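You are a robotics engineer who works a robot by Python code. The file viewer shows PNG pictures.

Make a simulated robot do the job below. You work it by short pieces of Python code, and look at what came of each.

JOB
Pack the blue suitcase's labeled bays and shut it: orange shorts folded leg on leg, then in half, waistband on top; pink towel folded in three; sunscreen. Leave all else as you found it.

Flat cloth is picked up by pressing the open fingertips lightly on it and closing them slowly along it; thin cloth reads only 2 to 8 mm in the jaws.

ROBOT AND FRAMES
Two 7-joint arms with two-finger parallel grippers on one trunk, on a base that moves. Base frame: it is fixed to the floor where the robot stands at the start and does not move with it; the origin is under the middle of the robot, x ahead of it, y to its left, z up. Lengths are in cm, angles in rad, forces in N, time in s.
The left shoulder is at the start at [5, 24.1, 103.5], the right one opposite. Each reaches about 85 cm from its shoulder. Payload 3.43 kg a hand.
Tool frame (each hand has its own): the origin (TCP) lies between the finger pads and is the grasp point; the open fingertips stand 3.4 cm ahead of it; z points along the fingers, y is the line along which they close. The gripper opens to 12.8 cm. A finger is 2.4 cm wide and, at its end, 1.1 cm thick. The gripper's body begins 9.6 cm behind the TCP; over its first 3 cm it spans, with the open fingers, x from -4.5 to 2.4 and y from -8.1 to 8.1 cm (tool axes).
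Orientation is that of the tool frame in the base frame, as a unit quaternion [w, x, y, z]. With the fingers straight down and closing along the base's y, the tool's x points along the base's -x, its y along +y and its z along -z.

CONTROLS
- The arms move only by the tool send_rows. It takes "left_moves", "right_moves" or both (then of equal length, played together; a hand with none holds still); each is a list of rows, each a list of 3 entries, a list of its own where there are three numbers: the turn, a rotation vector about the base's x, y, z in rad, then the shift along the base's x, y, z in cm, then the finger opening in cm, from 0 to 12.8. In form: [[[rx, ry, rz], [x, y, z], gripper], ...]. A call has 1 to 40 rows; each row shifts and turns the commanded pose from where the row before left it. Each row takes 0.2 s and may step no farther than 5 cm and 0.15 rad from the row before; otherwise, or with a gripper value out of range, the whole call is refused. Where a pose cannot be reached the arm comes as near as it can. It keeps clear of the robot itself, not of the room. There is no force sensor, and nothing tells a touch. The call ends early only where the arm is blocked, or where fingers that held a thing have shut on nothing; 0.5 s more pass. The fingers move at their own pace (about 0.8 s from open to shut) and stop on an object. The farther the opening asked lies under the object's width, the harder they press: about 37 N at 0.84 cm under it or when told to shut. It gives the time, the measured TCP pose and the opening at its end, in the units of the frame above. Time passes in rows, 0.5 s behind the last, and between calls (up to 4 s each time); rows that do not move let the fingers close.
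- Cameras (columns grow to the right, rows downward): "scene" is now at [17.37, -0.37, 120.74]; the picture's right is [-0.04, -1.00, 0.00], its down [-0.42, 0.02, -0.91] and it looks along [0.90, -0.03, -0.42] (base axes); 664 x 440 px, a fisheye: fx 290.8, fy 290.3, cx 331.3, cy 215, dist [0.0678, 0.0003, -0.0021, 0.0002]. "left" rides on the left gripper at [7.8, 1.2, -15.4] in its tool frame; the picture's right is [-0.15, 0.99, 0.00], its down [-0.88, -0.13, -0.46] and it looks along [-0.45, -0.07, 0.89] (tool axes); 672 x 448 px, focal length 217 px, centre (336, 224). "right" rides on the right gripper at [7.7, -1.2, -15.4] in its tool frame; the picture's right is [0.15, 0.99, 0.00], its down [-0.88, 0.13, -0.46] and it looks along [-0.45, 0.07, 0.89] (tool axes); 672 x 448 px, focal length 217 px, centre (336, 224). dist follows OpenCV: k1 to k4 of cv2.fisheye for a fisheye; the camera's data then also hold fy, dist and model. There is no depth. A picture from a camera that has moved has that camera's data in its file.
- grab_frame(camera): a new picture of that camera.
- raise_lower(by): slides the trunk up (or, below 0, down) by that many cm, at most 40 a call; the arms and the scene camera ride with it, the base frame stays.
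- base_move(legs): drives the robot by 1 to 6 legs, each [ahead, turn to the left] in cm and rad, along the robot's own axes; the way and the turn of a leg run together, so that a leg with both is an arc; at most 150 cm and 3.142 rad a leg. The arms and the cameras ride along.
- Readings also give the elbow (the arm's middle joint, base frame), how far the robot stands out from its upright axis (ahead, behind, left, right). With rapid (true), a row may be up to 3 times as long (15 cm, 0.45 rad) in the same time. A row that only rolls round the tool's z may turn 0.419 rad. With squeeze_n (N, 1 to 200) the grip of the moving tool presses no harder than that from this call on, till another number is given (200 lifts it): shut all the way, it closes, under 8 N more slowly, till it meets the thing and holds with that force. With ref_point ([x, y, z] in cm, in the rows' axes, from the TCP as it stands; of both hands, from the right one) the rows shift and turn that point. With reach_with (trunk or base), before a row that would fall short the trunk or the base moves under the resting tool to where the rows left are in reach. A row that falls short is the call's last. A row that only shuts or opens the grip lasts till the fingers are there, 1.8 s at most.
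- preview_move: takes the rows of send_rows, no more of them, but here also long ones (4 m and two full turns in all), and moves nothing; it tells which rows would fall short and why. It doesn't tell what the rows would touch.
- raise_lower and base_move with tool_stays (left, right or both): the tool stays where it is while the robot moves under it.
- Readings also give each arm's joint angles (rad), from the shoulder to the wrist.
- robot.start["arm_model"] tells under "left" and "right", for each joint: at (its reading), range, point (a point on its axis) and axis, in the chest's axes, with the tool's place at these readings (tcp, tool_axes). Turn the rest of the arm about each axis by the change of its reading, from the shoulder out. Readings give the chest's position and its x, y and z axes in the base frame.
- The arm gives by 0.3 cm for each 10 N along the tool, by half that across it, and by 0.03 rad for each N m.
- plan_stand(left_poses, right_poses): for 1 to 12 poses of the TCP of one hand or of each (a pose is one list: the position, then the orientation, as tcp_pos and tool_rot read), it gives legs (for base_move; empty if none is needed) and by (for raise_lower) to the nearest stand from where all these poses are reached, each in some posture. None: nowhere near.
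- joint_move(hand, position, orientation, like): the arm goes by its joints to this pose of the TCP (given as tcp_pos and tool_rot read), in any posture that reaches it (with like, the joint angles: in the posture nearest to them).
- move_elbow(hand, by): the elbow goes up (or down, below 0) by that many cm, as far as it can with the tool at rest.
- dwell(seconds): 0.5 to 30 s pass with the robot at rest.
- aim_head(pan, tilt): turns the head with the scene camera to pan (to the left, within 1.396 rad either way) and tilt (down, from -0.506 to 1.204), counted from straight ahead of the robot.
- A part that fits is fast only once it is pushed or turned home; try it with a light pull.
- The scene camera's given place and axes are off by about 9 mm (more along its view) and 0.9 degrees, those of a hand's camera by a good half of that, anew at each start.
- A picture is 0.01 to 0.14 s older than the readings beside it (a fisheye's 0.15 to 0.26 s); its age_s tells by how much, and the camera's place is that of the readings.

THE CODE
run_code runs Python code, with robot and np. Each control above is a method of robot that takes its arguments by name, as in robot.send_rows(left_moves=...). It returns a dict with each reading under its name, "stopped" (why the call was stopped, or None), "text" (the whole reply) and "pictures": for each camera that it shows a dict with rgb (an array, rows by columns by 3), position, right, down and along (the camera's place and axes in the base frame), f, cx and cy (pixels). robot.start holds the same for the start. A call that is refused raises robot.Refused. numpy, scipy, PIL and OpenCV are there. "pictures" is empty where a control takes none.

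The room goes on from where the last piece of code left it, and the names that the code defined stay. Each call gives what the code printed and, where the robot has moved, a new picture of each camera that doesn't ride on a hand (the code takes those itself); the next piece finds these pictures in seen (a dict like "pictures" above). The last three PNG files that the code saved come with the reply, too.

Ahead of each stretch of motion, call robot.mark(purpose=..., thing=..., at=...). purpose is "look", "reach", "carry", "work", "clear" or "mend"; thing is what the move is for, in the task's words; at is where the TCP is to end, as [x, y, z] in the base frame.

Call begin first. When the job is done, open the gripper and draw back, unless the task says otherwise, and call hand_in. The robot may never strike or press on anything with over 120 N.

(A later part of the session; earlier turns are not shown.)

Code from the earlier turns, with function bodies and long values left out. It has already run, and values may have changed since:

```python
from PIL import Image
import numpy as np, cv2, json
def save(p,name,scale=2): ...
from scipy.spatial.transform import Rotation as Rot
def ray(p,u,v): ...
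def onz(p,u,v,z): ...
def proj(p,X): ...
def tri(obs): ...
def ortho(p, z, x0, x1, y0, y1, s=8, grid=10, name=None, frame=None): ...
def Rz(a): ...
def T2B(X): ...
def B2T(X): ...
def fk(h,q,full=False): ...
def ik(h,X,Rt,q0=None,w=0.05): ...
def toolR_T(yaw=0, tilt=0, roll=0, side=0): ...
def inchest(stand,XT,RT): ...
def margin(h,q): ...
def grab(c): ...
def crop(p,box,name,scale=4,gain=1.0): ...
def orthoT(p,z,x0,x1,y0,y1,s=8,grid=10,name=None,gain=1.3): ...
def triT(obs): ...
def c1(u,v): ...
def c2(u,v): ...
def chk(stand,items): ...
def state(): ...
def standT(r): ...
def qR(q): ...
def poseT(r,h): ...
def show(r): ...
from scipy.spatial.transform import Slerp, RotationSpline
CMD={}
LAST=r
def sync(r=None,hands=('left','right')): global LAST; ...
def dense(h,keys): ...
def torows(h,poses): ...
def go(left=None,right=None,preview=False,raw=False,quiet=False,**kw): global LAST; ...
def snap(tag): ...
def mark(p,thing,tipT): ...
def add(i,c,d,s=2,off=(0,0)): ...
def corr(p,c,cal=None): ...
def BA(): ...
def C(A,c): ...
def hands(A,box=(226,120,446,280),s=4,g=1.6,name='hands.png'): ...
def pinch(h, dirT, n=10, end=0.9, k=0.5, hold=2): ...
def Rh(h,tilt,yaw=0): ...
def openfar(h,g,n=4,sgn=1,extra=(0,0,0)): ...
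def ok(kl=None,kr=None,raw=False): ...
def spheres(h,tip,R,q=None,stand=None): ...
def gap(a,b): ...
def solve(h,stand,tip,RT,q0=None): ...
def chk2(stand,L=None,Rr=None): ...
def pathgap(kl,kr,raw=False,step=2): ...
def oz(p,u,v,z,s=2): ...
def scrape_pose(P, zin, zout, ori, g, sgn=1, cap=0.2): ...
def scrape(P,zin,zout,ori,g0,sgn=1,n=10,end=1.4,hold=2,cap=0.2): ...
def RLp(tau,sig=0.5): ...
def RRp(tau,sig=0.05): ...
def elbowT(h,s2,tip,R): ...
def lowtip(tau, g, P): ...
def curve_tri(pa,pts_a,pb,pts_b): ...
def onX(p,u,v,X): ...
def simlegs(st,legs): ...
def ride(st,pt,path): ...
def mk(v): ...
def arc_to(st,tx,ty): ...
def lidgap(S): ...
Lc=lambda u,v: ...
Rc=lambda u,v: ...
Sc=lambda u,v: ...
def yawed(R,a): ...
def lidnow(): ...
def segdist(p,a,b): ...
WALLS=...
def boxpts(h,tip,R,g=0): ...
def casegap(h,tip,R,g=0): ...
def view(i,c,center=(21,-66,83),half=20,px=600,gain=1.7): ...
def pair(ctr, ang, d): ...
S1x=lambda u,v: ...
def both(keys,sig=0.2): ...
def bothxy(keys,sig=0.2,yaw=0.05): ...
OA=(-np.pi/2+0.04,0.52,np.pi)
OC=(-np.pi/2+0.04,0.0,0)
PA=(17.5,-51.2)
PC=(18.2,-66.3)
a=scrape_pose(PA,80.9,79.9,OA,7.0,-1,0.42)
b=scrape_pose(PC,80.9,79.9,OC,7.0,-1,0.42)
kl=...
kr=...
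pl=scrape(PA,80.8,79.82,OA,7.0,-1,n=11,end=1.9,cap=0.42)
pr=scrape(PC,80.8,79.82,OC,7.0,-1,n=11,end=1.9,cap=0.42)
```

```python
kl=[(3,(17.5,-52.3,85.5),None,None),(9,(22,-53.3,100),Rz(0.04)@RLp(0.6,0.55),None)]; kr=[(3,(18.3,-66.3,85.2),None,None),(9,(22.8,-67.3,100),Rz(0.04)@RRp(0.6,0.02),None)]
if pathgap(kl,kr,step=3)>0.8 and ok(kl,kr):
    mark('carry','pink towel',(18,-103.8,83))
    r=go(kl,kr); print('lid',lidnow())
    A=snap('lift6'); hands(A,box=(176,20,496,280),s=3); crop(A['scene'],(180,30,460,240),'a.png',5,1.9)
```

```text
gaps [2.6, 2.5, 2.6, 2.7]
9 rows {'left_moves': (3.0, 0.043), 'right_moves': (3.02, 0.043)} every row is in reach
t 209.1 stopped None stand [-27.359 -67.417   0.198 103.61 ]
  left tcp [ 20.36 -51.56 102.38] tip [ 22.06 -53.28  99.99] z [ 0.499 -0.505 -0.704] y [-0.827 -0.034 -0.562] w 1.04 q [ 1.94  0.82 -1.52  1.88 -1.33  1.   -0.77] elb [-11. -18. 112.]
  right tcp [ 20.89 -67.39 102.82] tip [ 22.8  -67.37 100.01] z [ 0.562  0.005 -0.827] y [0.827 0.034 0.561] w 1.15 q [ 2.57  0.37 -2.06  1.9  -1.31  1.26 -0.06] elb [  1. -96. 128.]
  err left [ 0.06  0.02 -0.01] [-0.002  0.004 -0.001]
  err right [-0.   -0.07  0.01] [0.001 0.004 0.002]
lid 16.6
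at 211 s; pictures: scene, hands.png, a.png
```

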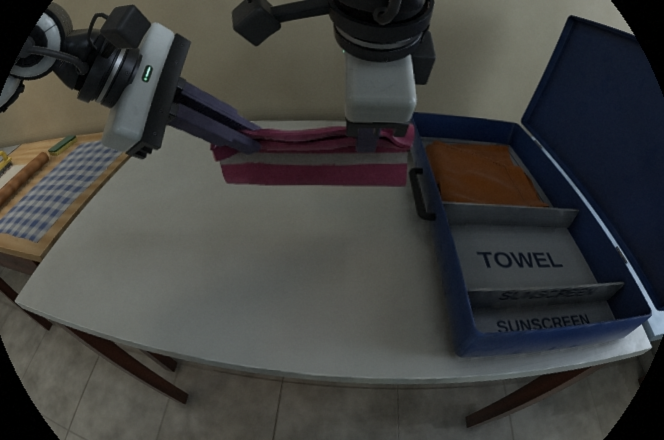

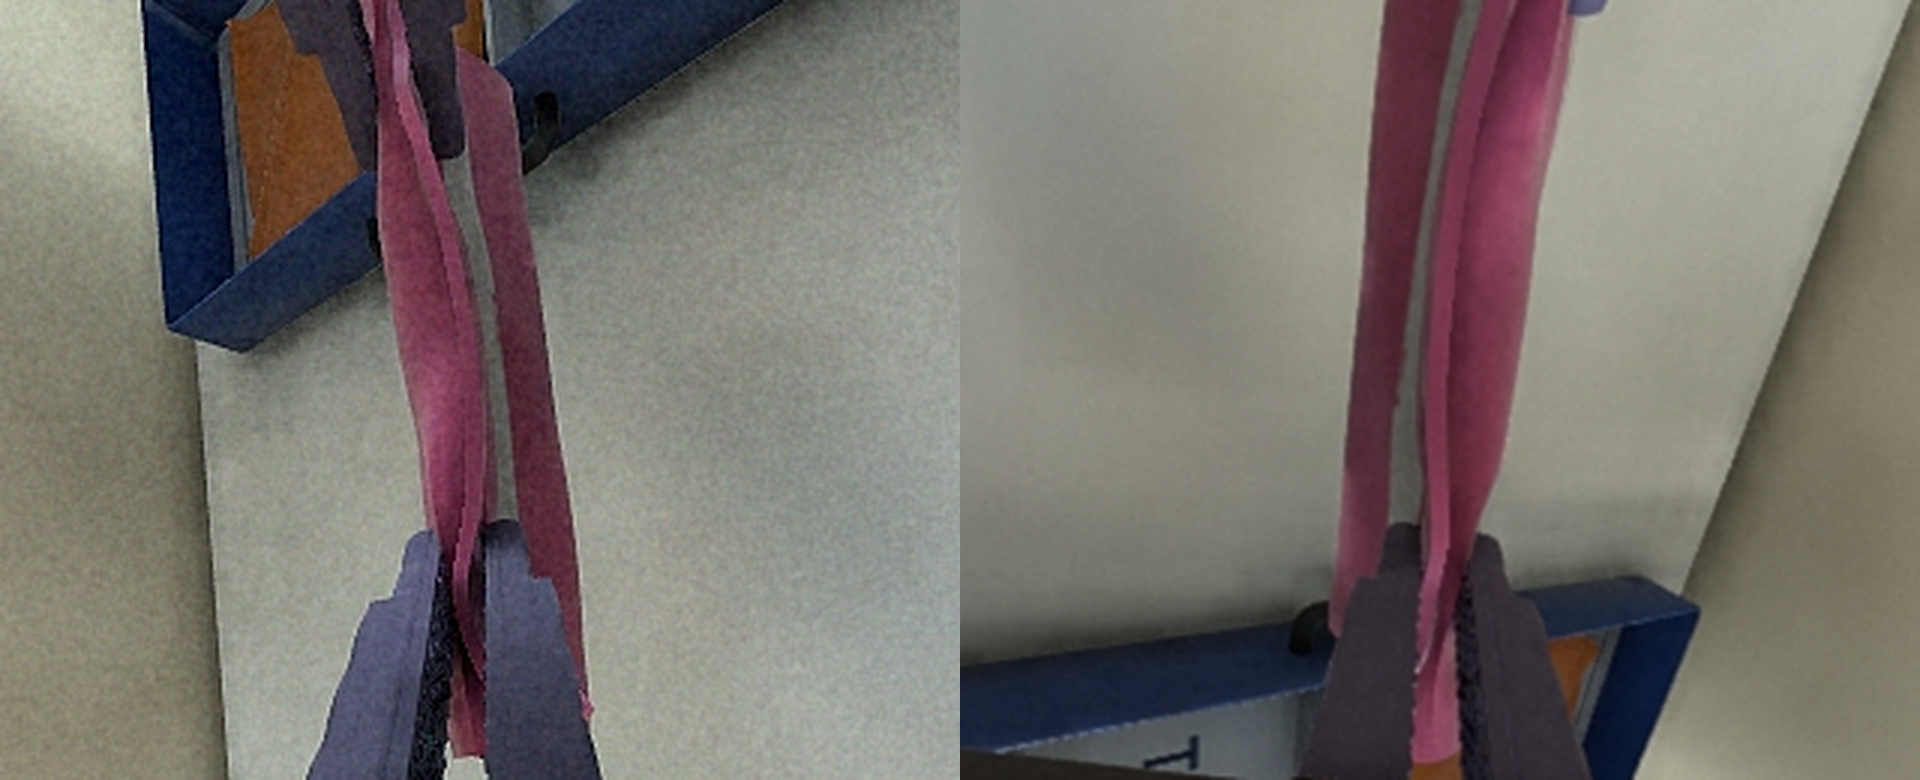

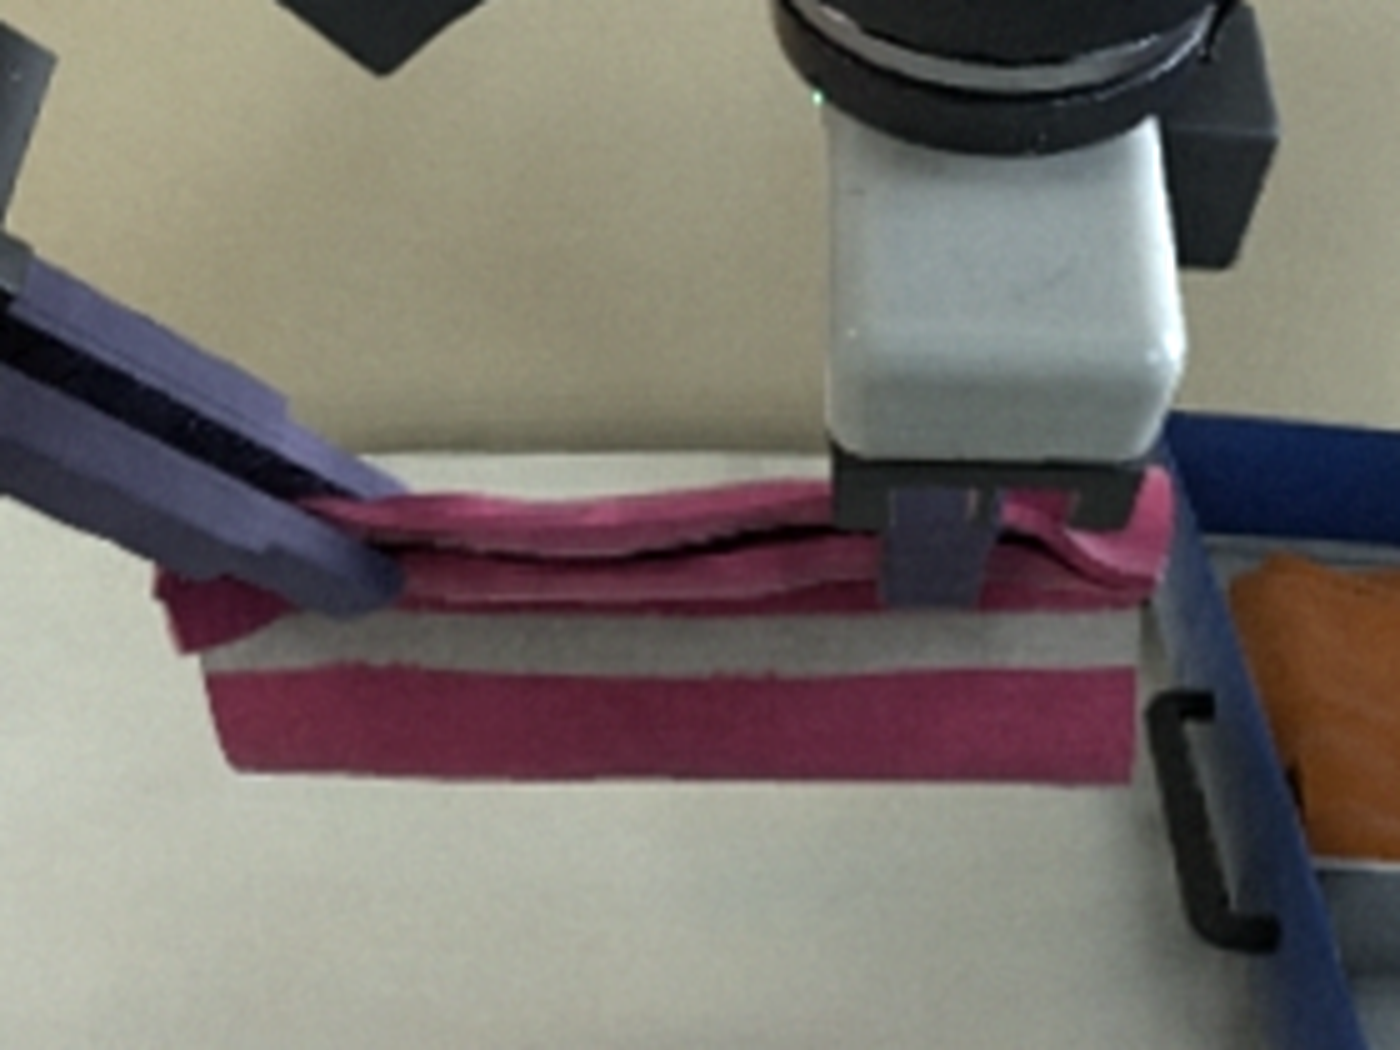

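```python
import inspect
A=snap('ctx')
save(A['scene']['rgb'],'s.png') if False else None
print(A.keys())
```

```text
dict_keys(['scene', 'left', 'right', 'r', 'tag'])
at 212 s; pictures: none, as the robot has not moved
```

```python
Image.fromarray(A['scene']['rgb']).resize((1328,880),Image.LANCZOS).save('s.png')
Image.fromarray(np.hstack([A['left']['rgb'],A['right']['rgb']])).save('h.png')
show(LAST)
st=standT(LAST)
for turn in (-0.35,-0.5):
    path=simlegs(st,[[0,turn]])
    print(turn,'L',ride(st,CMD['left'][0],path)[-1].round(1),'R',ride(st,CMD['right'][0],path)[-1].round(1),'elbR',ride(st,B2T(LAST['right_elbow']),path)[-1].round(1))
    s2=np.array([*path[-1],st[3]])
    for X,z,tau in ((27,96,0.6),(22,88,0.45),(18,83,0.3)):
        Lp=((X,-89.7,z),RLp(tau,0.52)); Rp=((X,-103.7,z),RRp(tau,0.03))
        chk2(s2,Lp,Rp)
        q,_,_=solve('right',s2,*Rp)
        print('   lidgap',lidgap(spheres('right',*Rp,q,s2)),'elb',elbowT('right',s2,*Rp),'case',casegap('left',*Lp,3.6),casegap('right',*Rp,3.6))
```

```text
t 209.1 stopped None stand [-27.359 -67.417   0.198 103.61 ]
  left tcp [ 20.36 -51.56 102.38] tip [ 22.06 -53.28  99.99] z [ 0.499 -0.505 -0.704] y [-0.827 -0.034 -0.562] w 1.04 q [ 1.94  0.82 -1.52  1.88 -1.33  1.   -0.77] elb [-11. -18. 112.]
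  right tcp [ 20.89 -67.39 102.82] tip [ 22.8  -67.37 100.01] z [ 0.562  0.005 -0.827] y [0.827 0.034 0.561] w 1.15 q [ 2.57  0.37 -2.06  1.9  -1.31  1.26 -0.06] elb [  1. -96. 128.]
-0.35 L [ 23.8 -71.1 100. ] R [ 19.8 -84.5 100. ] elbR [ -11.  -103.9  128. ]
[-27.36 -67.42  -0.15 103.61] l [ 1.95  0.14 -1.66  1.51 -1.77  1.01 -0.05] err 0.0 m 0.54 r [ 2.41  0.88 -2.23  1.76 -1.45  1.05 -0.91] err 0.0 m 0.34 gap 1.9
   lidgap 3.3 elb (array([ -15., -117.,  118.]), array([  12., -103.,  118.])) case 8.8 9.3
[-27.36 -67.42  -0.15 103.61] l [ 1.82  0.15 -1.67  1.64 -1.83  1.    0.09] err 0.0 m 0.55 r [ 2.38  0.93 -2.32  1.89 -1.47  1.05 -0.86] err 0.0 m 0.25 gap 1.9
   lidgap 2.7 elb (array([ -15., -118.,  117.]), array([  10., -103.,  112.])) case 4.7 5.2
[-27.36 -67.42  -0.15 103.61] l [ 1.74  0.15 -1.69  1.68 -1.79  0.97  0.15] err 0.0 m 0.55 r [ 2.33  0.94 -2.36  1.93 -1.44  1.09 -0.87] err 0.0 m 0.21 gap 1.9
   lidgap 2.2 elb (array([ -15., -118.,  116.]), array([  10., -103.,  109.])) case 2.3 2.3
-0.5 L [ 22.7 -78.7 100. ] R [ 16.7 -91.4 100. ] elbR [ -16.7 -105.9  128. ]
[-27.36 -67.42  -0.3  103.61] l [ 1.95  0.34 -1.66  1.68 -1.84  1.09  0.05] err 0.0 m 0.74 r [ 2.27  0.66 -2.11  1.6  -1.38  1.   -0.98] err 0.0 m 0.46 gap 1.9
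   lidgap 4.3 elb (array([ -16., -115.,  119.]), array([  12., -103.,  118.])) case 8.8 9.3
[-27.36 -67.42  -0.3  103.61] l [ 1.81  0.34 -1.66  1.79 -1.9   1.08  0.2 ] err 0.0 m 0.72 r [ 2.23  0.71 -2.19  1.74 -1.4   1.   -0.93] err 0.0 m 0.37 gap 1.9
   lidgap 3.7 elb (array([ -16., -116.,  118.]), array([  10., -103.,  112.])) case 4.7 5.2
[-27.36 -67.42  -0.3  103.61] l [ 1.72  0.34 -1.67  1.83 -1.87  1.04  0.26] err 0.0 m 0.68 r [ 2.18  0.72 -2.23  1.78 -1.37  1.05 -0.94] err 0.0 m 0.34 gap 1.9
   lidgap 3.1 elb (array([ -16., -116.,  117.]), array([  10., -103.,  109.])) case 2.3 2.3
at 212 s; pictures: s.png, h.png
```

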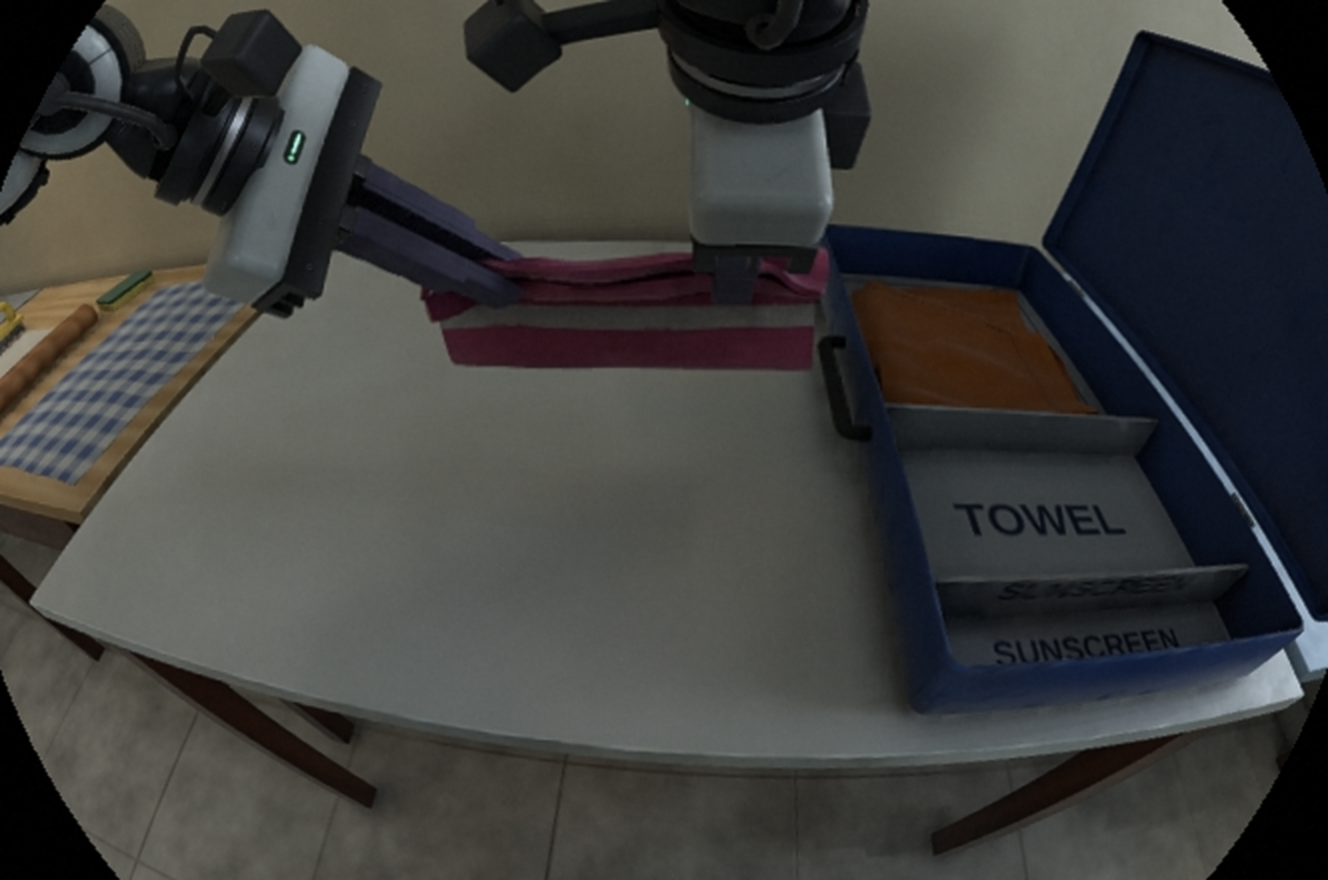

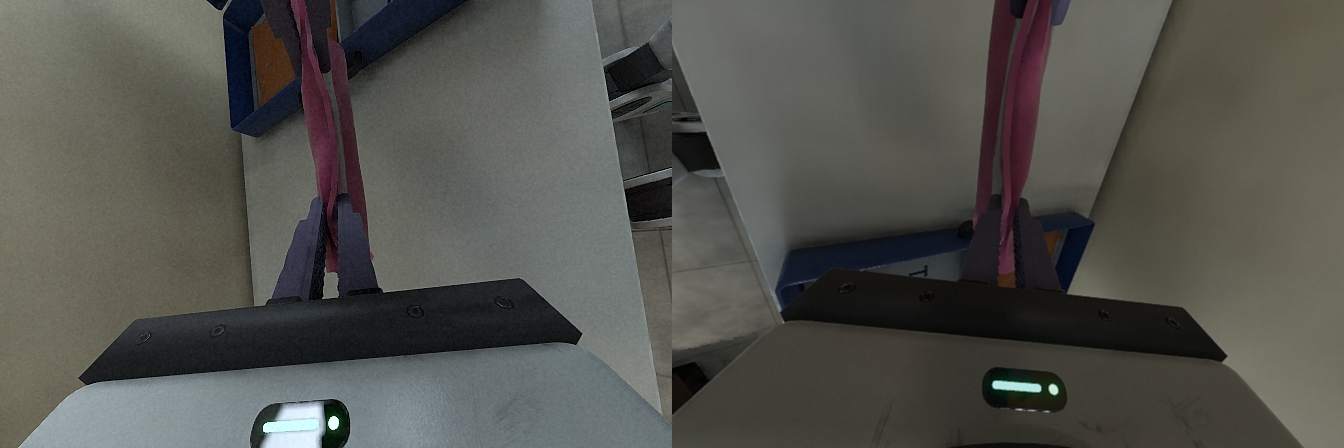

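```python
mark('carry','pink towel',(18,-96.9,83))
r=robot.base_move(legs=[[0,-0.5]]); sync(r); show(r)
kl=[(8,(26.0,-89.9,98.0),RLp(0.55,0.53),0)]
kr=[(8,(26.0,-103.8,98.0),RRp(0.55,0.03),0)]
print(pathgap(kl,kr))
st=standT(LAST); q=None
for p in dense('right',kr):
    q,_,_=solve('right',st,p[0],p[1],q); print(lidgap(spheres('right',p[0],p[1],q,st)),end=' ')
print([round(float(np.linalg.norm(a[0]-b[0])),2) for a,b in zip(dense('left',kl),dense('right',kr))])
print(ok(kl,kr))
```

```text
t 213.6 stopped None stand [-27.364 -67.395  -0.301 103.61 ]
  left tcp [ 22.1  -76.28 102.38] tip [ 22.79 -78.6  100.  ] z [ 0.203 -0.684 -0.701] y [-0.74   0.362 -0.567] w 1.04 q [ 1.94  0.83 -1.52  1.9  -1.34  1.   -0.76] elb [ 11. -32. 112.]
  right tcp [ 15.07 -90.41 102.74] tip [ 16.76 -91.32  99.94] z [ 0.498 -0.27  -0.824] y [ 0.738 -0.367  0.566] w 1.12 q [ 2.57  0.36 -2.06  1.9  -1.31  1.25 -0.05] elb [ -17. -106.  128.]
gaps [2.5, 2.1, 2.0, 1.9, 2.0]
1.9
16.0 14.5 13.0 11.4 9.7 8.1 6.5 4.6 [13.91, 13.78, 13.69, 13.65, 13.65, 13.69, 13.77, 13.9]
8 rows {'left_moves': (1.56, 0.059), 'right_moves': (2.04, 0.057)} every row is in reach
True
at 214 s; pictures: scene
```

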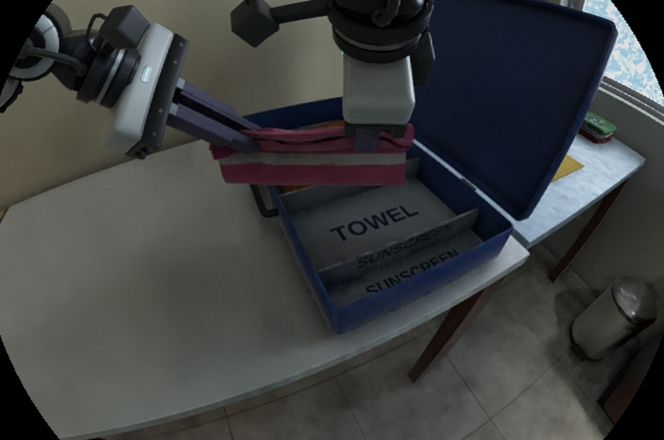

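```python
kl=[(9,(26.0,-89.9,94.0),RLp(0.55,0.53),0)]
kr=[(9,(26.0,-103.8,94.0),RRp(0.55,0.03),0)]
kl=[(5,(24.8,-86.0,98.5),None,0),(10,(25.5,-89.9,94.0),RLp(0.55,0.53),0)]
kr=[(5,(22.9,-99.7,98.5),None,0),(10,(25.5,-103.8,94.0),RRp(0.55,0.03),0)]
def mid(Ra,Rb,t): return Slerp([0,1],Rot.from_matrix([Ra,Rb]))([t]).as_matrix()[0]
kl[0]=(5,kl[0][1],mid(CMD['left'][1],kl[1][2],0.65),0); kr[0]=(5,kr[0][1],mid(CMD['right'][1],kr[1][2],0.65),0)
print([round(float(np.linalg.norm(a[0]-b[0])),2) for a,b in zip(dense('left',kl),dense('right',kr))])
if pathgap(kl,kr)>0.8 and ok(kl,kr):
    r=go(kl,kr); print(lidnow())
    A=snap('towel over bay')
    Image.fromarray(A['scene']['rgb']).resize((1328,880),Image.LANCZOS).save('s.png')
    Image.fromarray(np.clip(np.hstack([A['left']['rgb'],A['right']['rgb']])*1.5,0,255).astype(np.uint8)).save('h.png')
```

```text
[13.92, 13.84, 13.81, 13.82, 13.83, 13.85, 13.88, 13.91, 13.92, 13.9]
gaps [2.5, 2.3, 2.1, 2.1, 2.1, 2.0]
10 rows {'left_moves': (1.87, 0.061), 'right_moves': (2.62, 0.06)} every row is in reach
t 217.3 stopped None stand [-27.381 -67.422  -0.301 103.59 ]
  left tcp [ 23.95 -88.23  96.55] tip [ 25.49 -89.96  94.06] z [ 0.453 -0.506 -0.734] y [-0.851 -0.001 -0.525] w 1.04 q [ 1.98  0.33 -1.74  1.71 -1.8   1.01  0.11] elb [ 13. -46. 115.]
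  right tcp [  23.63 -103.66   97.01] tip [  25.42 -103.76   94.12] z [ 0.526 -0.029 -0.85 ] y [ 0.851 -0.002  0.526] w 1.12 q [ 2.26  0.69 -2.11  1.64 -1.38  1.02 -0.97] elb [ -16. -115.  119.]
  err left [-0.01 -0.06  0.06] [-0.002 -0.002  0.001]
  err right [-0.08  0.04  0.12] [ 0.002 -0.004 -0.002]
4.0
at 218 s; pictures: scene, s.png, h.png
```

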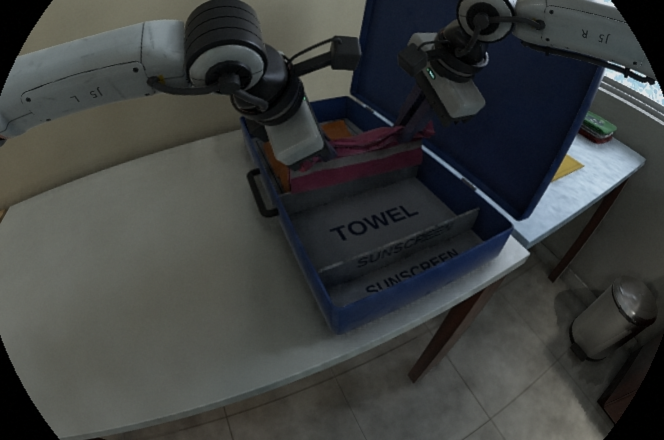

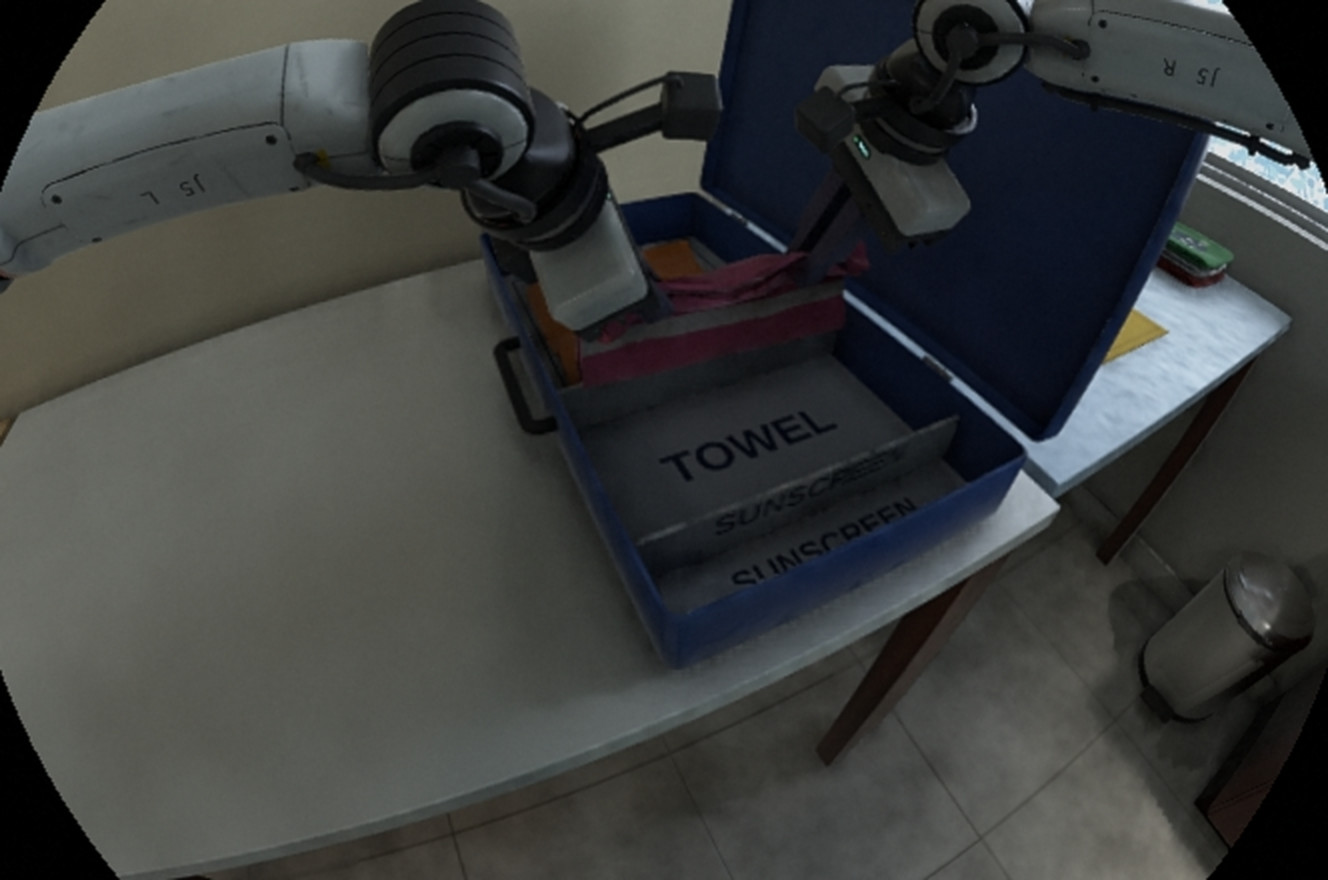

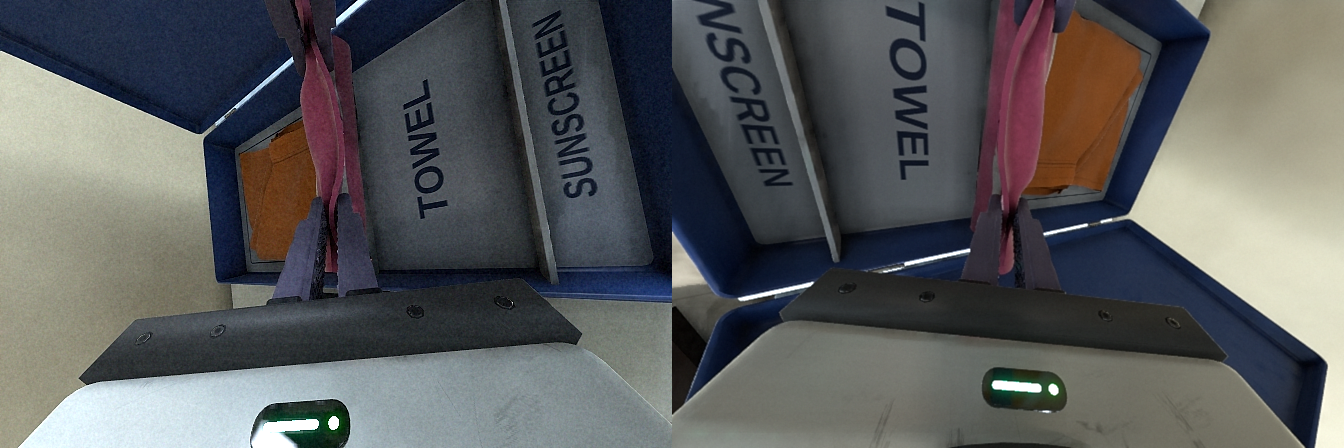

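```python
s=C(A,'scene'); l=C(A,'left'); rr=C(A,'right')
crop(A['scene'],(270,100,450,220),'s.png',6,1.8)
hands(A,box=(266,0,406,290),s=4,g=1.8,name='h.png')
```

```text
at 218 s; pictures: s.png, h.png
```

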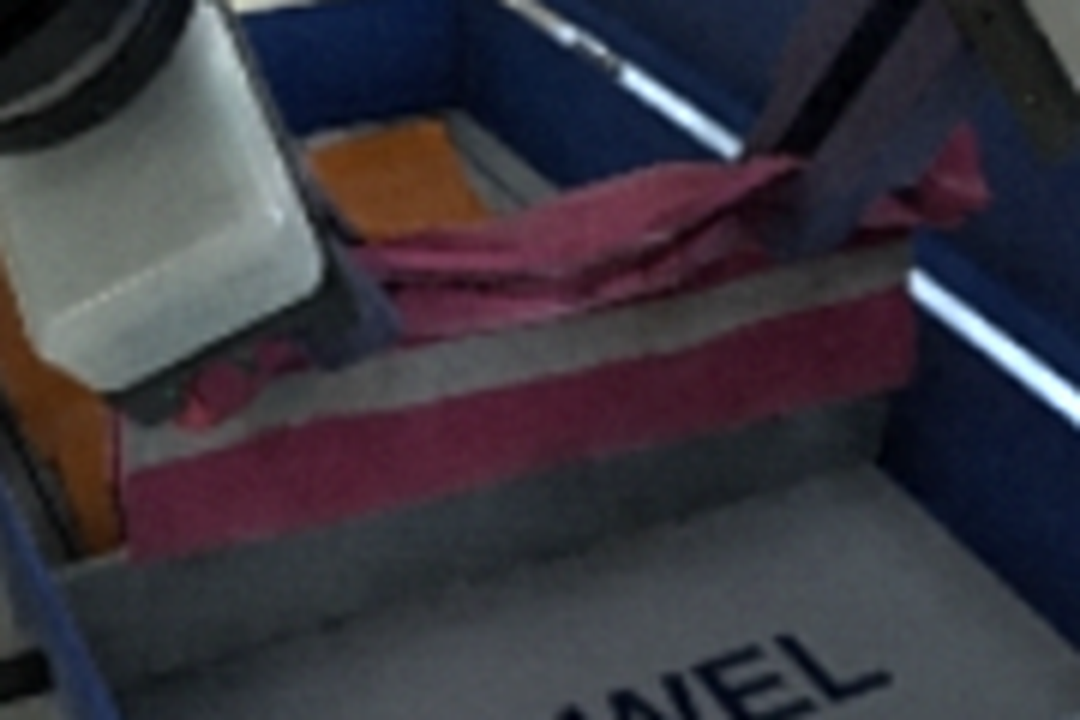

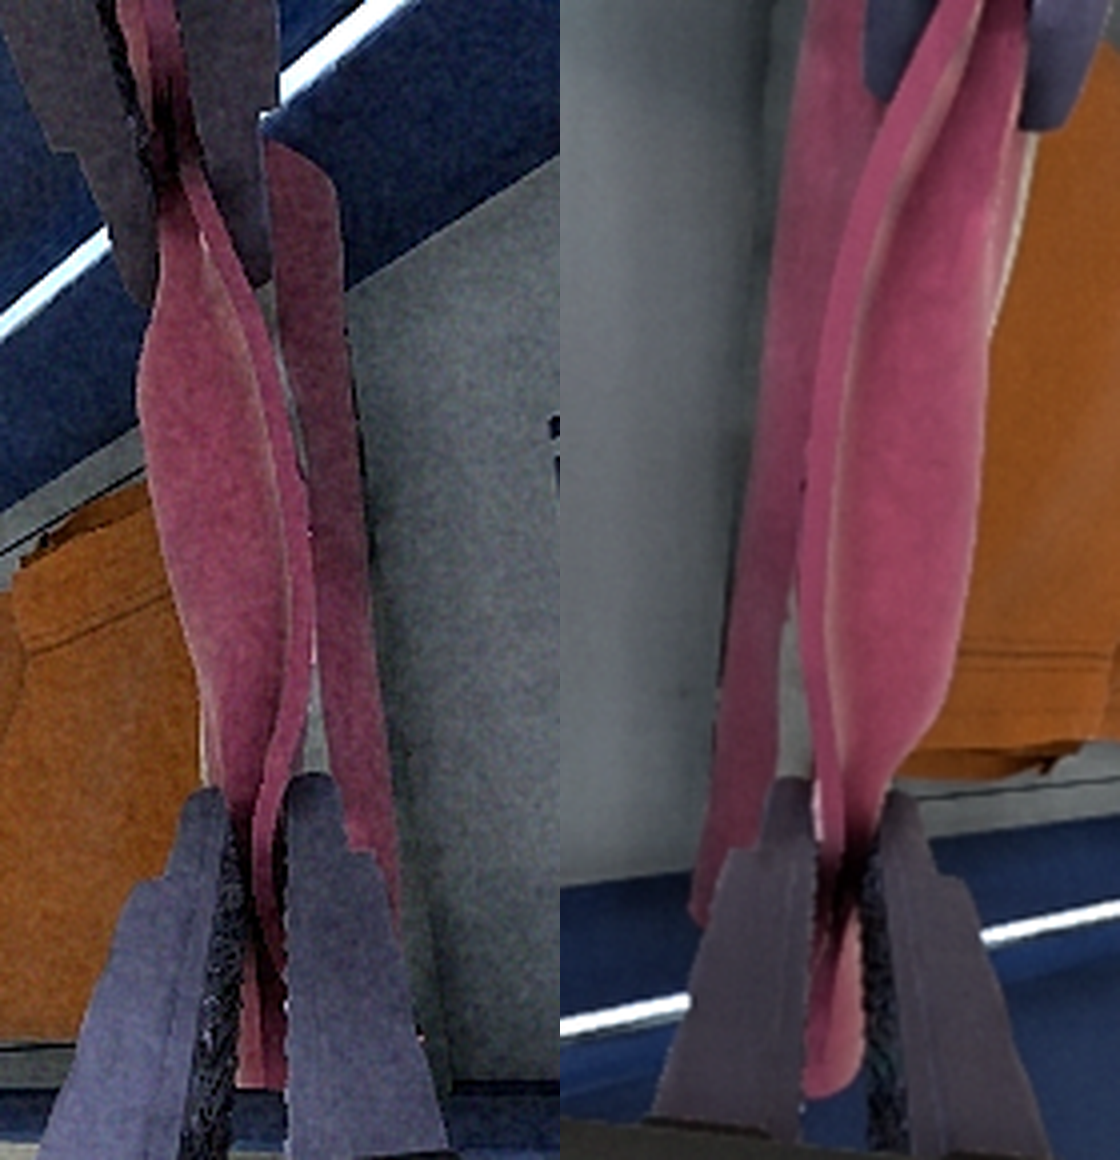

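```python
print(triT([(s,420.8,164.2),(l,349,46),(rr,299.8,228)]))
print(triT([(l,349,46),(rr,299.8,228)]))
print(triT([(s,291.7,193.3),(l,372,259)]))
# divider 1 top ends & floor corners
print('div top left',oz(s,270+55/6,100+572/6,85.9,1),'floor corner right',oz(s,270+878/6,100+462/6,81,1))
print('L floor div', oz(l,349,75,81,1), oz(l,379,270,81,1),'R',oz(rr,272,220,81,1))
```

```text
(array([  25.1, -109.9,   87. ]), [0.23, 0.2, 0.1])
(array([  24.8, -109.6,   87.5]), [0.08, 0.08])
(array([ 26. , -83.6,  87.3]), [0.48, 0.48])
div top left [ 28.61 -81.48  85.9 ] floor corner right [  28.19 -112.13   81.  ]
L floor div [  28.61 -111.76   81.  ] [ 28.09 -81.53  81.  ] R [  23.39 -111.67   81.  ]
at 218 s; pictures: none, as the robot has not moved
```

```python
yl,yr=-90.0,-103.9
way=[(3,26.5,88.9,0.55),(5,24.6,87.0,0.5),(8,21.0,84.6,0.41),(11,18.5,83.0,0.35)]
kl=[(i,(x,yl,z+0.2),RLp(t,0.5),0) for i,x,z,t in way]
kr=[(i,(x,yr,z),RRp(t,0.03),0) for i,x,z,t in way]
print([ (casegap('left',a[0],a[1],1.2),casegap('right',b[0],b[1],1.2)) for a,b in zip(dense('left',kl),dense('right',kr))])
print('open',casegap('left',kl[-1][1],kl[-1][2],3.6),casegap('right',kr[-1][1],kr[-1][2],3.6))
st=standT(LAST); q=None
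for p in dense('right',kr):
    q,_,_=solve('right',st,p[0],p[1],q); print(lidgap(spheres('right',p[0],p[1],q,st)),end=' ')
print(pathgap(kl,kr),ok(kl,kr))
print(WALLS)
```

```text
[(np.float64(6.0), np.float64(6.4)), (np.float64(4.5), np.float64(5.0)), (np.float64(3.6), np.float64(3.9)), (np.float64(2.7), np.float64(3.1)), (np.float64(2.8), np.float64(3.1)), (np.float64(3.5), np.float64(3.8)), (np.float64(3.7), np.float64(4.9)), (np.float64(3.3), np.float64(6.0)), (np.float64(3.0), np.float64(5.2)), (np.float64(2.7), np.float64(4.4)), (np.float64(2.4), np.float64(3.6))]
open 2.4 2.4
3.5 3.2 3.0 2.9 2.9 2.9 2.9 3.0 3.1 3.1 3.2 gaps [1.8, 1.4, 1.4, 1.4, 1.4, 1.4, 1.4]
11 rows {'left_moves': (2.03, 0.03), 'right_moves': (2.13, 0.03)} every row is in reach
1.4 True
[((3, -81, 87.7), (63.3, -81, 87.7)), ((3, -112.6, 87.7), (63.3, -112.6, 87.7)), ((3.3, -81, 87.7), (3.3, -112.6, 87.7)), ((63.2, -81, 87.7), (63.2, -112.6, 87.7)), ((28.6, -81, 85.9), (28.6, -112.6, 85.9)), ((10.6, -81, 85.9), (10.6, -112.6, 85.9))]
at 218 s; pictures: scene
```

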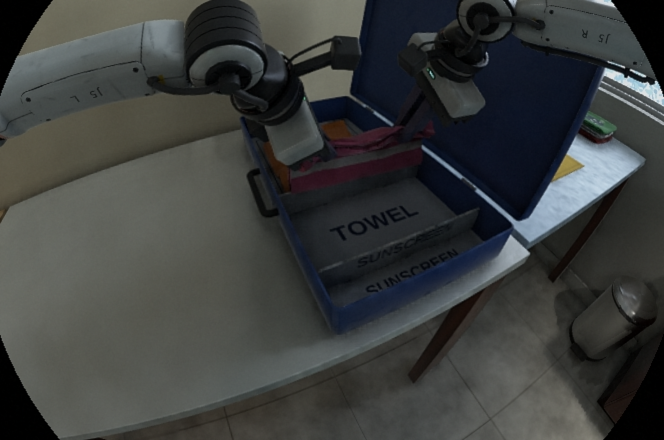

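```python
r=go(kl,kr); print(lidnow())
A=snap('towel laid')
s=C(A,'scene'); l=C(A,'left'); rr=C(A,'right')
crop(A['scene'],(240,110,540,330),'s.png',4,1.8)
Image.fromarray(np.clip(np.hstack([A['left']['rgb'],A['right']['rgb']])*1.6,0,255).astype(np.uint8)).save('h.png')
```

```text
t 220.6 stopped None stand [-27.381 -67.422  -0.301 103.56 ]
  left tcp [ 17.46 -88.45  86.11] tip [ 18.48 -90.08  83.31] z [ 0.3   -0.48  -0.824] y [-0.939  0.002 -0.343] w 1.01 q [ 1.83  0.29 -1.79  1.82 -1.85  0.98  0.32] elb [ 15. -48. 111.]
  right tcp [  17.26 -103.74   86.29] tip [  18.42 -103.85   83.09] z [ 0.34 -0.03 -0.94] y [0.94  0.003 0.34 ] w 1.08 q [ 2.14  0.76 -2.17  1.81 -1.46  1.05 -0.9 ] elb [ -16. -117.  115.]
  err left [-0.02 -0.08  0.11] [ 0.    -0.001 -0.002]
  err right [-0.08  0.05  0.09] [-0.001  0.003  0.003]
3.0
at 221 s; pictures: scene, s.png, h.png
```

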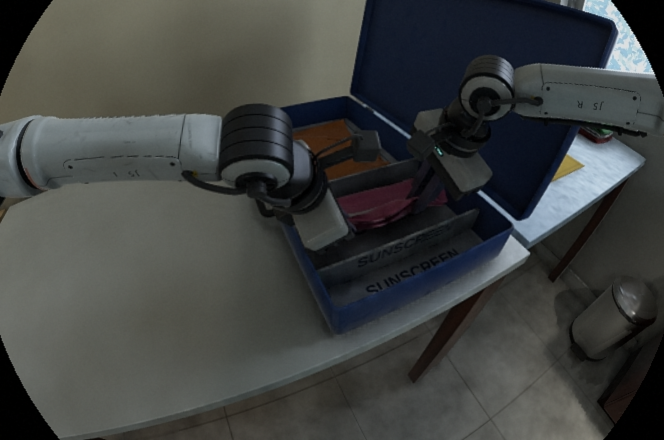

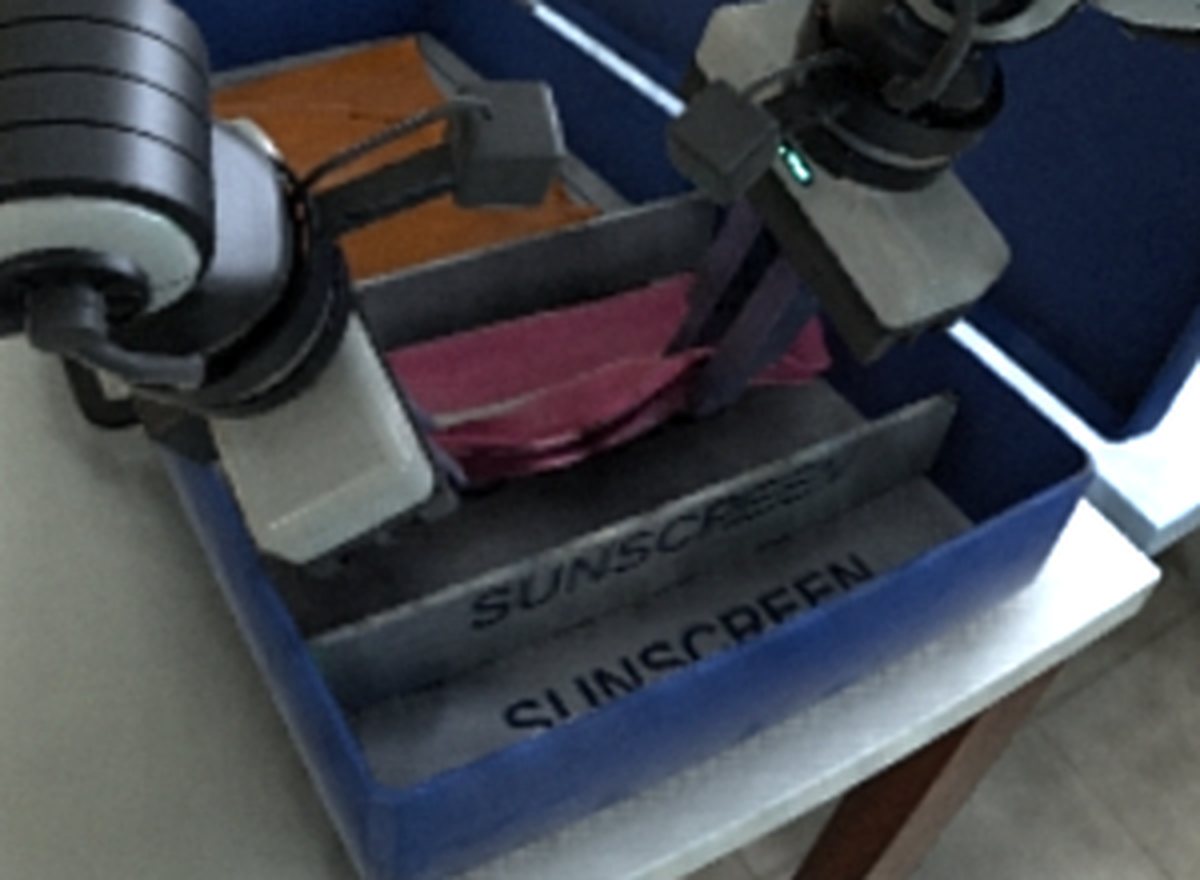

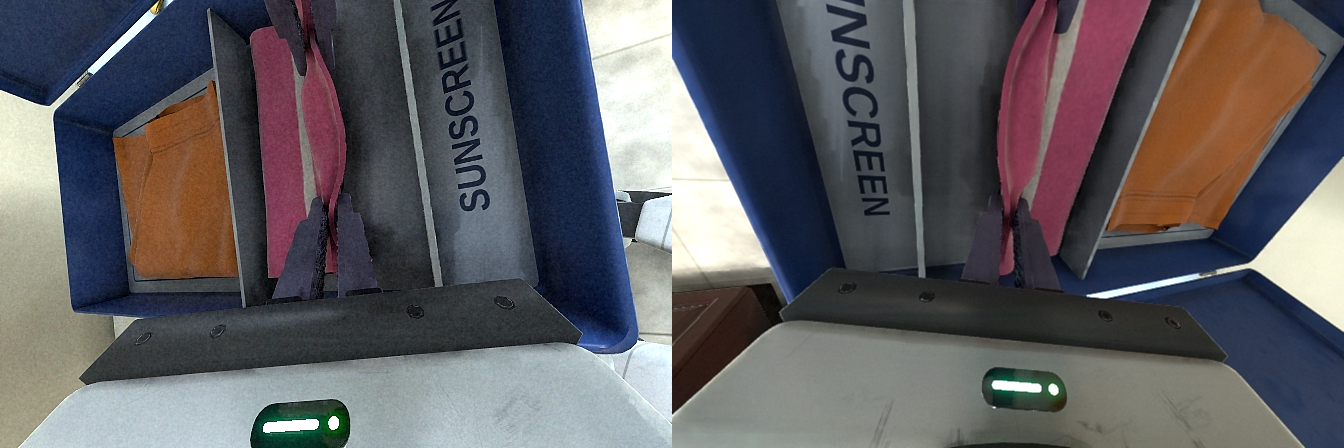

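```python
for u,v in ((251,36),(258,150),(268,276)): print(oz(l,u,v,81.8,1))
for u,v in ((1150-672,0),(1110-672,130),(1066-672,258)): print(oz(rr,u,v,81.8,1))
print(triT([(l,252,33),(rr,1068-672,258)]))
hands(A,box=(236,0,476,300),s=3,g=1.6,name='h.png')
```

```text
[  26.59 -111.6    81.8 ]
[ 27.65 -98.31  81.8 ]
[ 28.49 -83.56  81.8 ]
[ 28.02 -86.5   81.8 ]
[ 28.53 -95.96  81.8 ]
[  28.61 -112.09   81.8 ]
(array([  23.8, -107.6,   86. ]), [0.76, 0.76])
at 221 s; pictures: h.png
```

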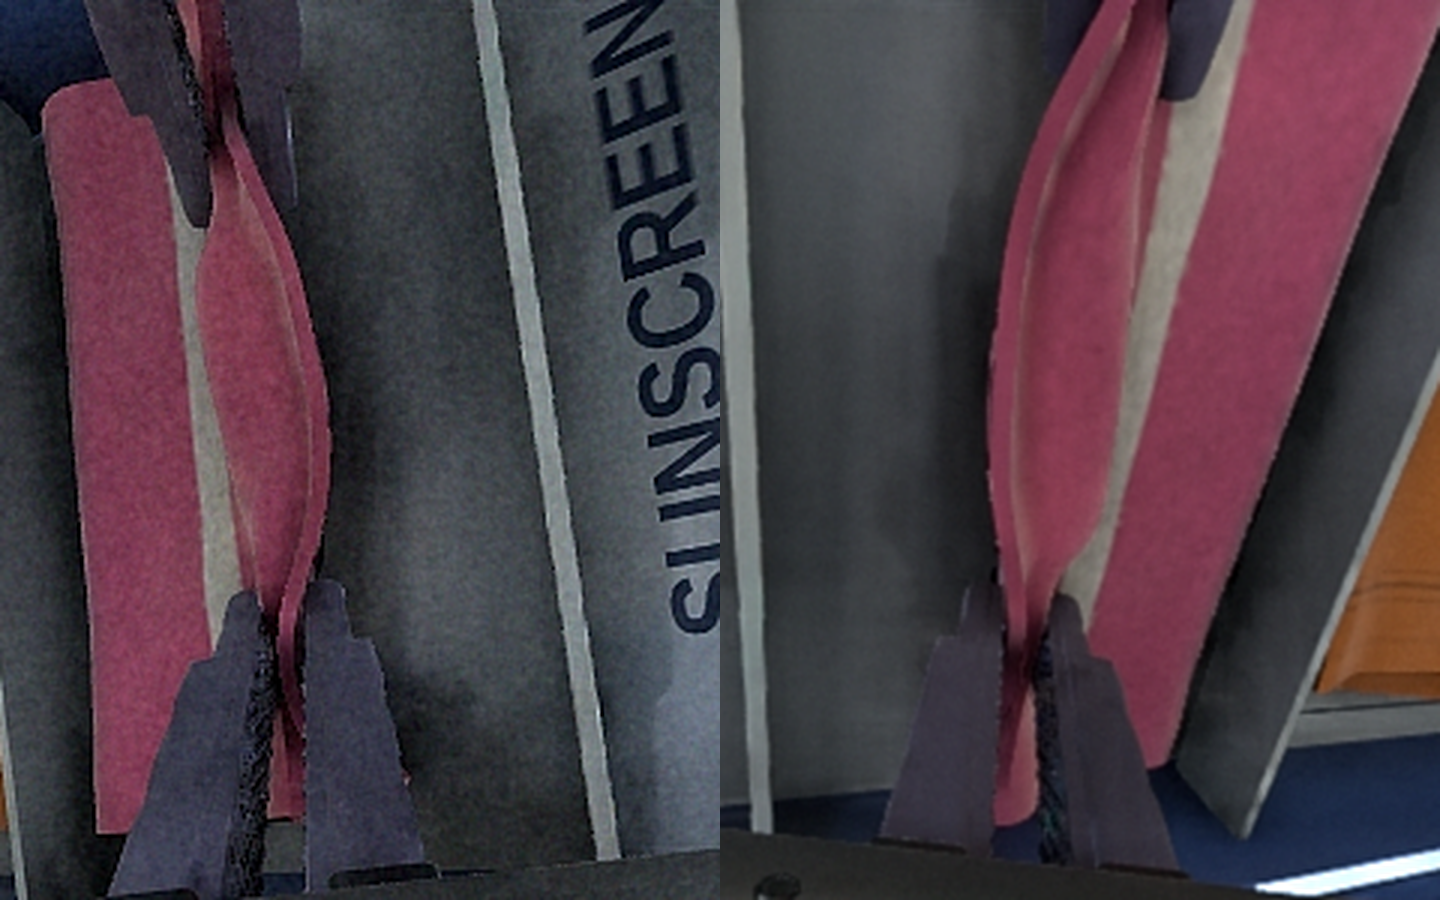

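```python
print(triT([(l,251.5,33),(rr,385.3,254)]))
for z in (82,82.5,83):
    print(z,[oz(l,u,v,z,1) for u,v in ((251,36),(260,140),(268.5,277))],[oz(rr,u,v,z,1) for u,v in ((476,12),(427,133),(387,252))],[oz(s,240+u/4,110+v/4,z,1) for u,v in ((390,352),(690,272))])
print('div floor',oz(l,249.5,45,81,1),oz(rr,388.5,254,81,1))
```

```text
(array([  24.7, -109.1,   84.2]), [0.15, 0.15])
82 [array([  26.43, -111.36,   82.  ]), array([ 27.  , -99.24,  82.  ]), array([ 28.25, -83.48,  82.  ])] [array([ 28.04, -87.25,  82.  ]), array([ 27.12, -96.37,  82.  ]), array([  26.95, -110.76,   82.  ])] [array([ 27.74, -92.49,  82.  ]), array([  27.11, -110.04,   82.  ])]
82.5 [array([  26.01, -110.75,   82.5 ]), array([ 26.57, -98.94,  82.5 ]), array([ 27.78, -83.59,  82.5 ])] [array([ 27.57, -87.47,  82.5 ]), array([ 26.67, -96.34,  82.5 ]), array([  26.51, -110.35,   82.5 ])] [array([ 27.19, -92.23,  82.5 ]), array([  26.57, -109.54,   82.5 ])]
83 [array([  25.59, -110.14,   83.  ]), array([ 26.14, -98.65,  83.  ]), array([ 27.32, -83.7 ,  83.  ])] [array([ 27.1 , -87.69,  83.  ]), array([ 26.23, -96.31,  83.  ]), array([  26.07, -109.93,   83.  ])] [array([ 26.64, -91.97,  83.  ]), array([  26.03, -109.04,   83.  ])]
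div floor [  27.66 -111.63   81.  ] [  28.19 -111.98   81.  ]
at 221 s; pictures: none, as the robot has not moved
```

```python
way=[(3,18.3,83.2,0.35,3.6),(6,17.0,85.4,0.38,3.6),(9,14.8,88.0,0.42,3.6),(13,12.5,94.5,0.42,3.6)]
kl=[(i,(x,yl,z+0.2),RLp(t,0.5),g) for i,x,z,t,g in way]
kr=[(i,(x,yr,z),RRp(t,0.03),g) for i,x,z,t,g in way]
print([ (float(casegap('left',*a)),float(casegap('right',*b))) for a,b in zip(dense('left',kl),dense('right',kr))])
st=standT(LAST); q=None
for p in dense('right',kr):
    q,_,_=solve('right',st,p[0],p[1],q); print(lidgap(spheres('right',p[0],p[1],q,st)),end=' ')
if pathgap(kl,kr)>0.8 and ok(kl,kr):
    mark('clear','pink towel',(12.5,-96.9,94.5))
    r=go(kl,kr); print(lidnow())
    A=snap('towel released')
    s=C(A,'scene'); l=C(A,'left'); rr=C(A,'right')
    crop(A['scene'],(240,110,540,330),'s.png',4,1.8)
    Image.fromarray(np.clip(np.hstack([A['left']['rgb'],A['right']['rgb']])*1.6,0,255).astype(np.uint8)).save('h.png')
```

```text
[(2.5, 3.6), (2.5, 3.0), (2.4, 2.3), (2.2, 2.3), (2.1, 2.0), (1.8, 1.9), (1.7, 2.2), (2.2, 2.3), (1.9, 1.8), (2.2, 2.3), (3.4, 3.7), (5.1, 5.4), (7.1, 7.4)]
3.0 3.0 3.1 3.4 3.8 4.2 4.6 5.1 5.7 6.2 6.5 6.8 7.2 gaps [1.4, 1.4, 1.4, 1.4, 1.4, 1.4, 1.4, 1.4]
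13 rows {'left_moves': (2.03, 0.013), 'right_moves': (2.03, 0.013)} every row is in reach
t 223.8 stopped None stand [-27.372 -67.424  -0.301 103.59 ]
  left tcp [ 11.27 -88.39  97.52] tip [ 12.48 -90.04  94.8 ] z [ 0.357 -0.483 -0.799] y [-0.913 -0.001 -0.408] w 3.64 q [ 2.05  0.25 -1.6   1.92 -1.68  1.19  0.4 ] elb [ 12. -48. 118.]
  right tcp [  11.03 -103.72   97.69] tip [  12.42 -103.84   94.59] z [ 0.41  -0.033 -0.912] y [0.912 0.003 0.41 ] w 3.6 q [ 2.43  0.95 -2.08  1.99 -1.34  1.27 -0.9 ] elb [ -24. -119.  118.]
  err left [-0.02 -0.04  0.1 ] [-0.004 -0.    -0.001]
  err right [-0.08  0.06  0.09] [-0.004 -0.002  0.001]
7.2
at 224 s; pictures: scene, s.png, h.png
```

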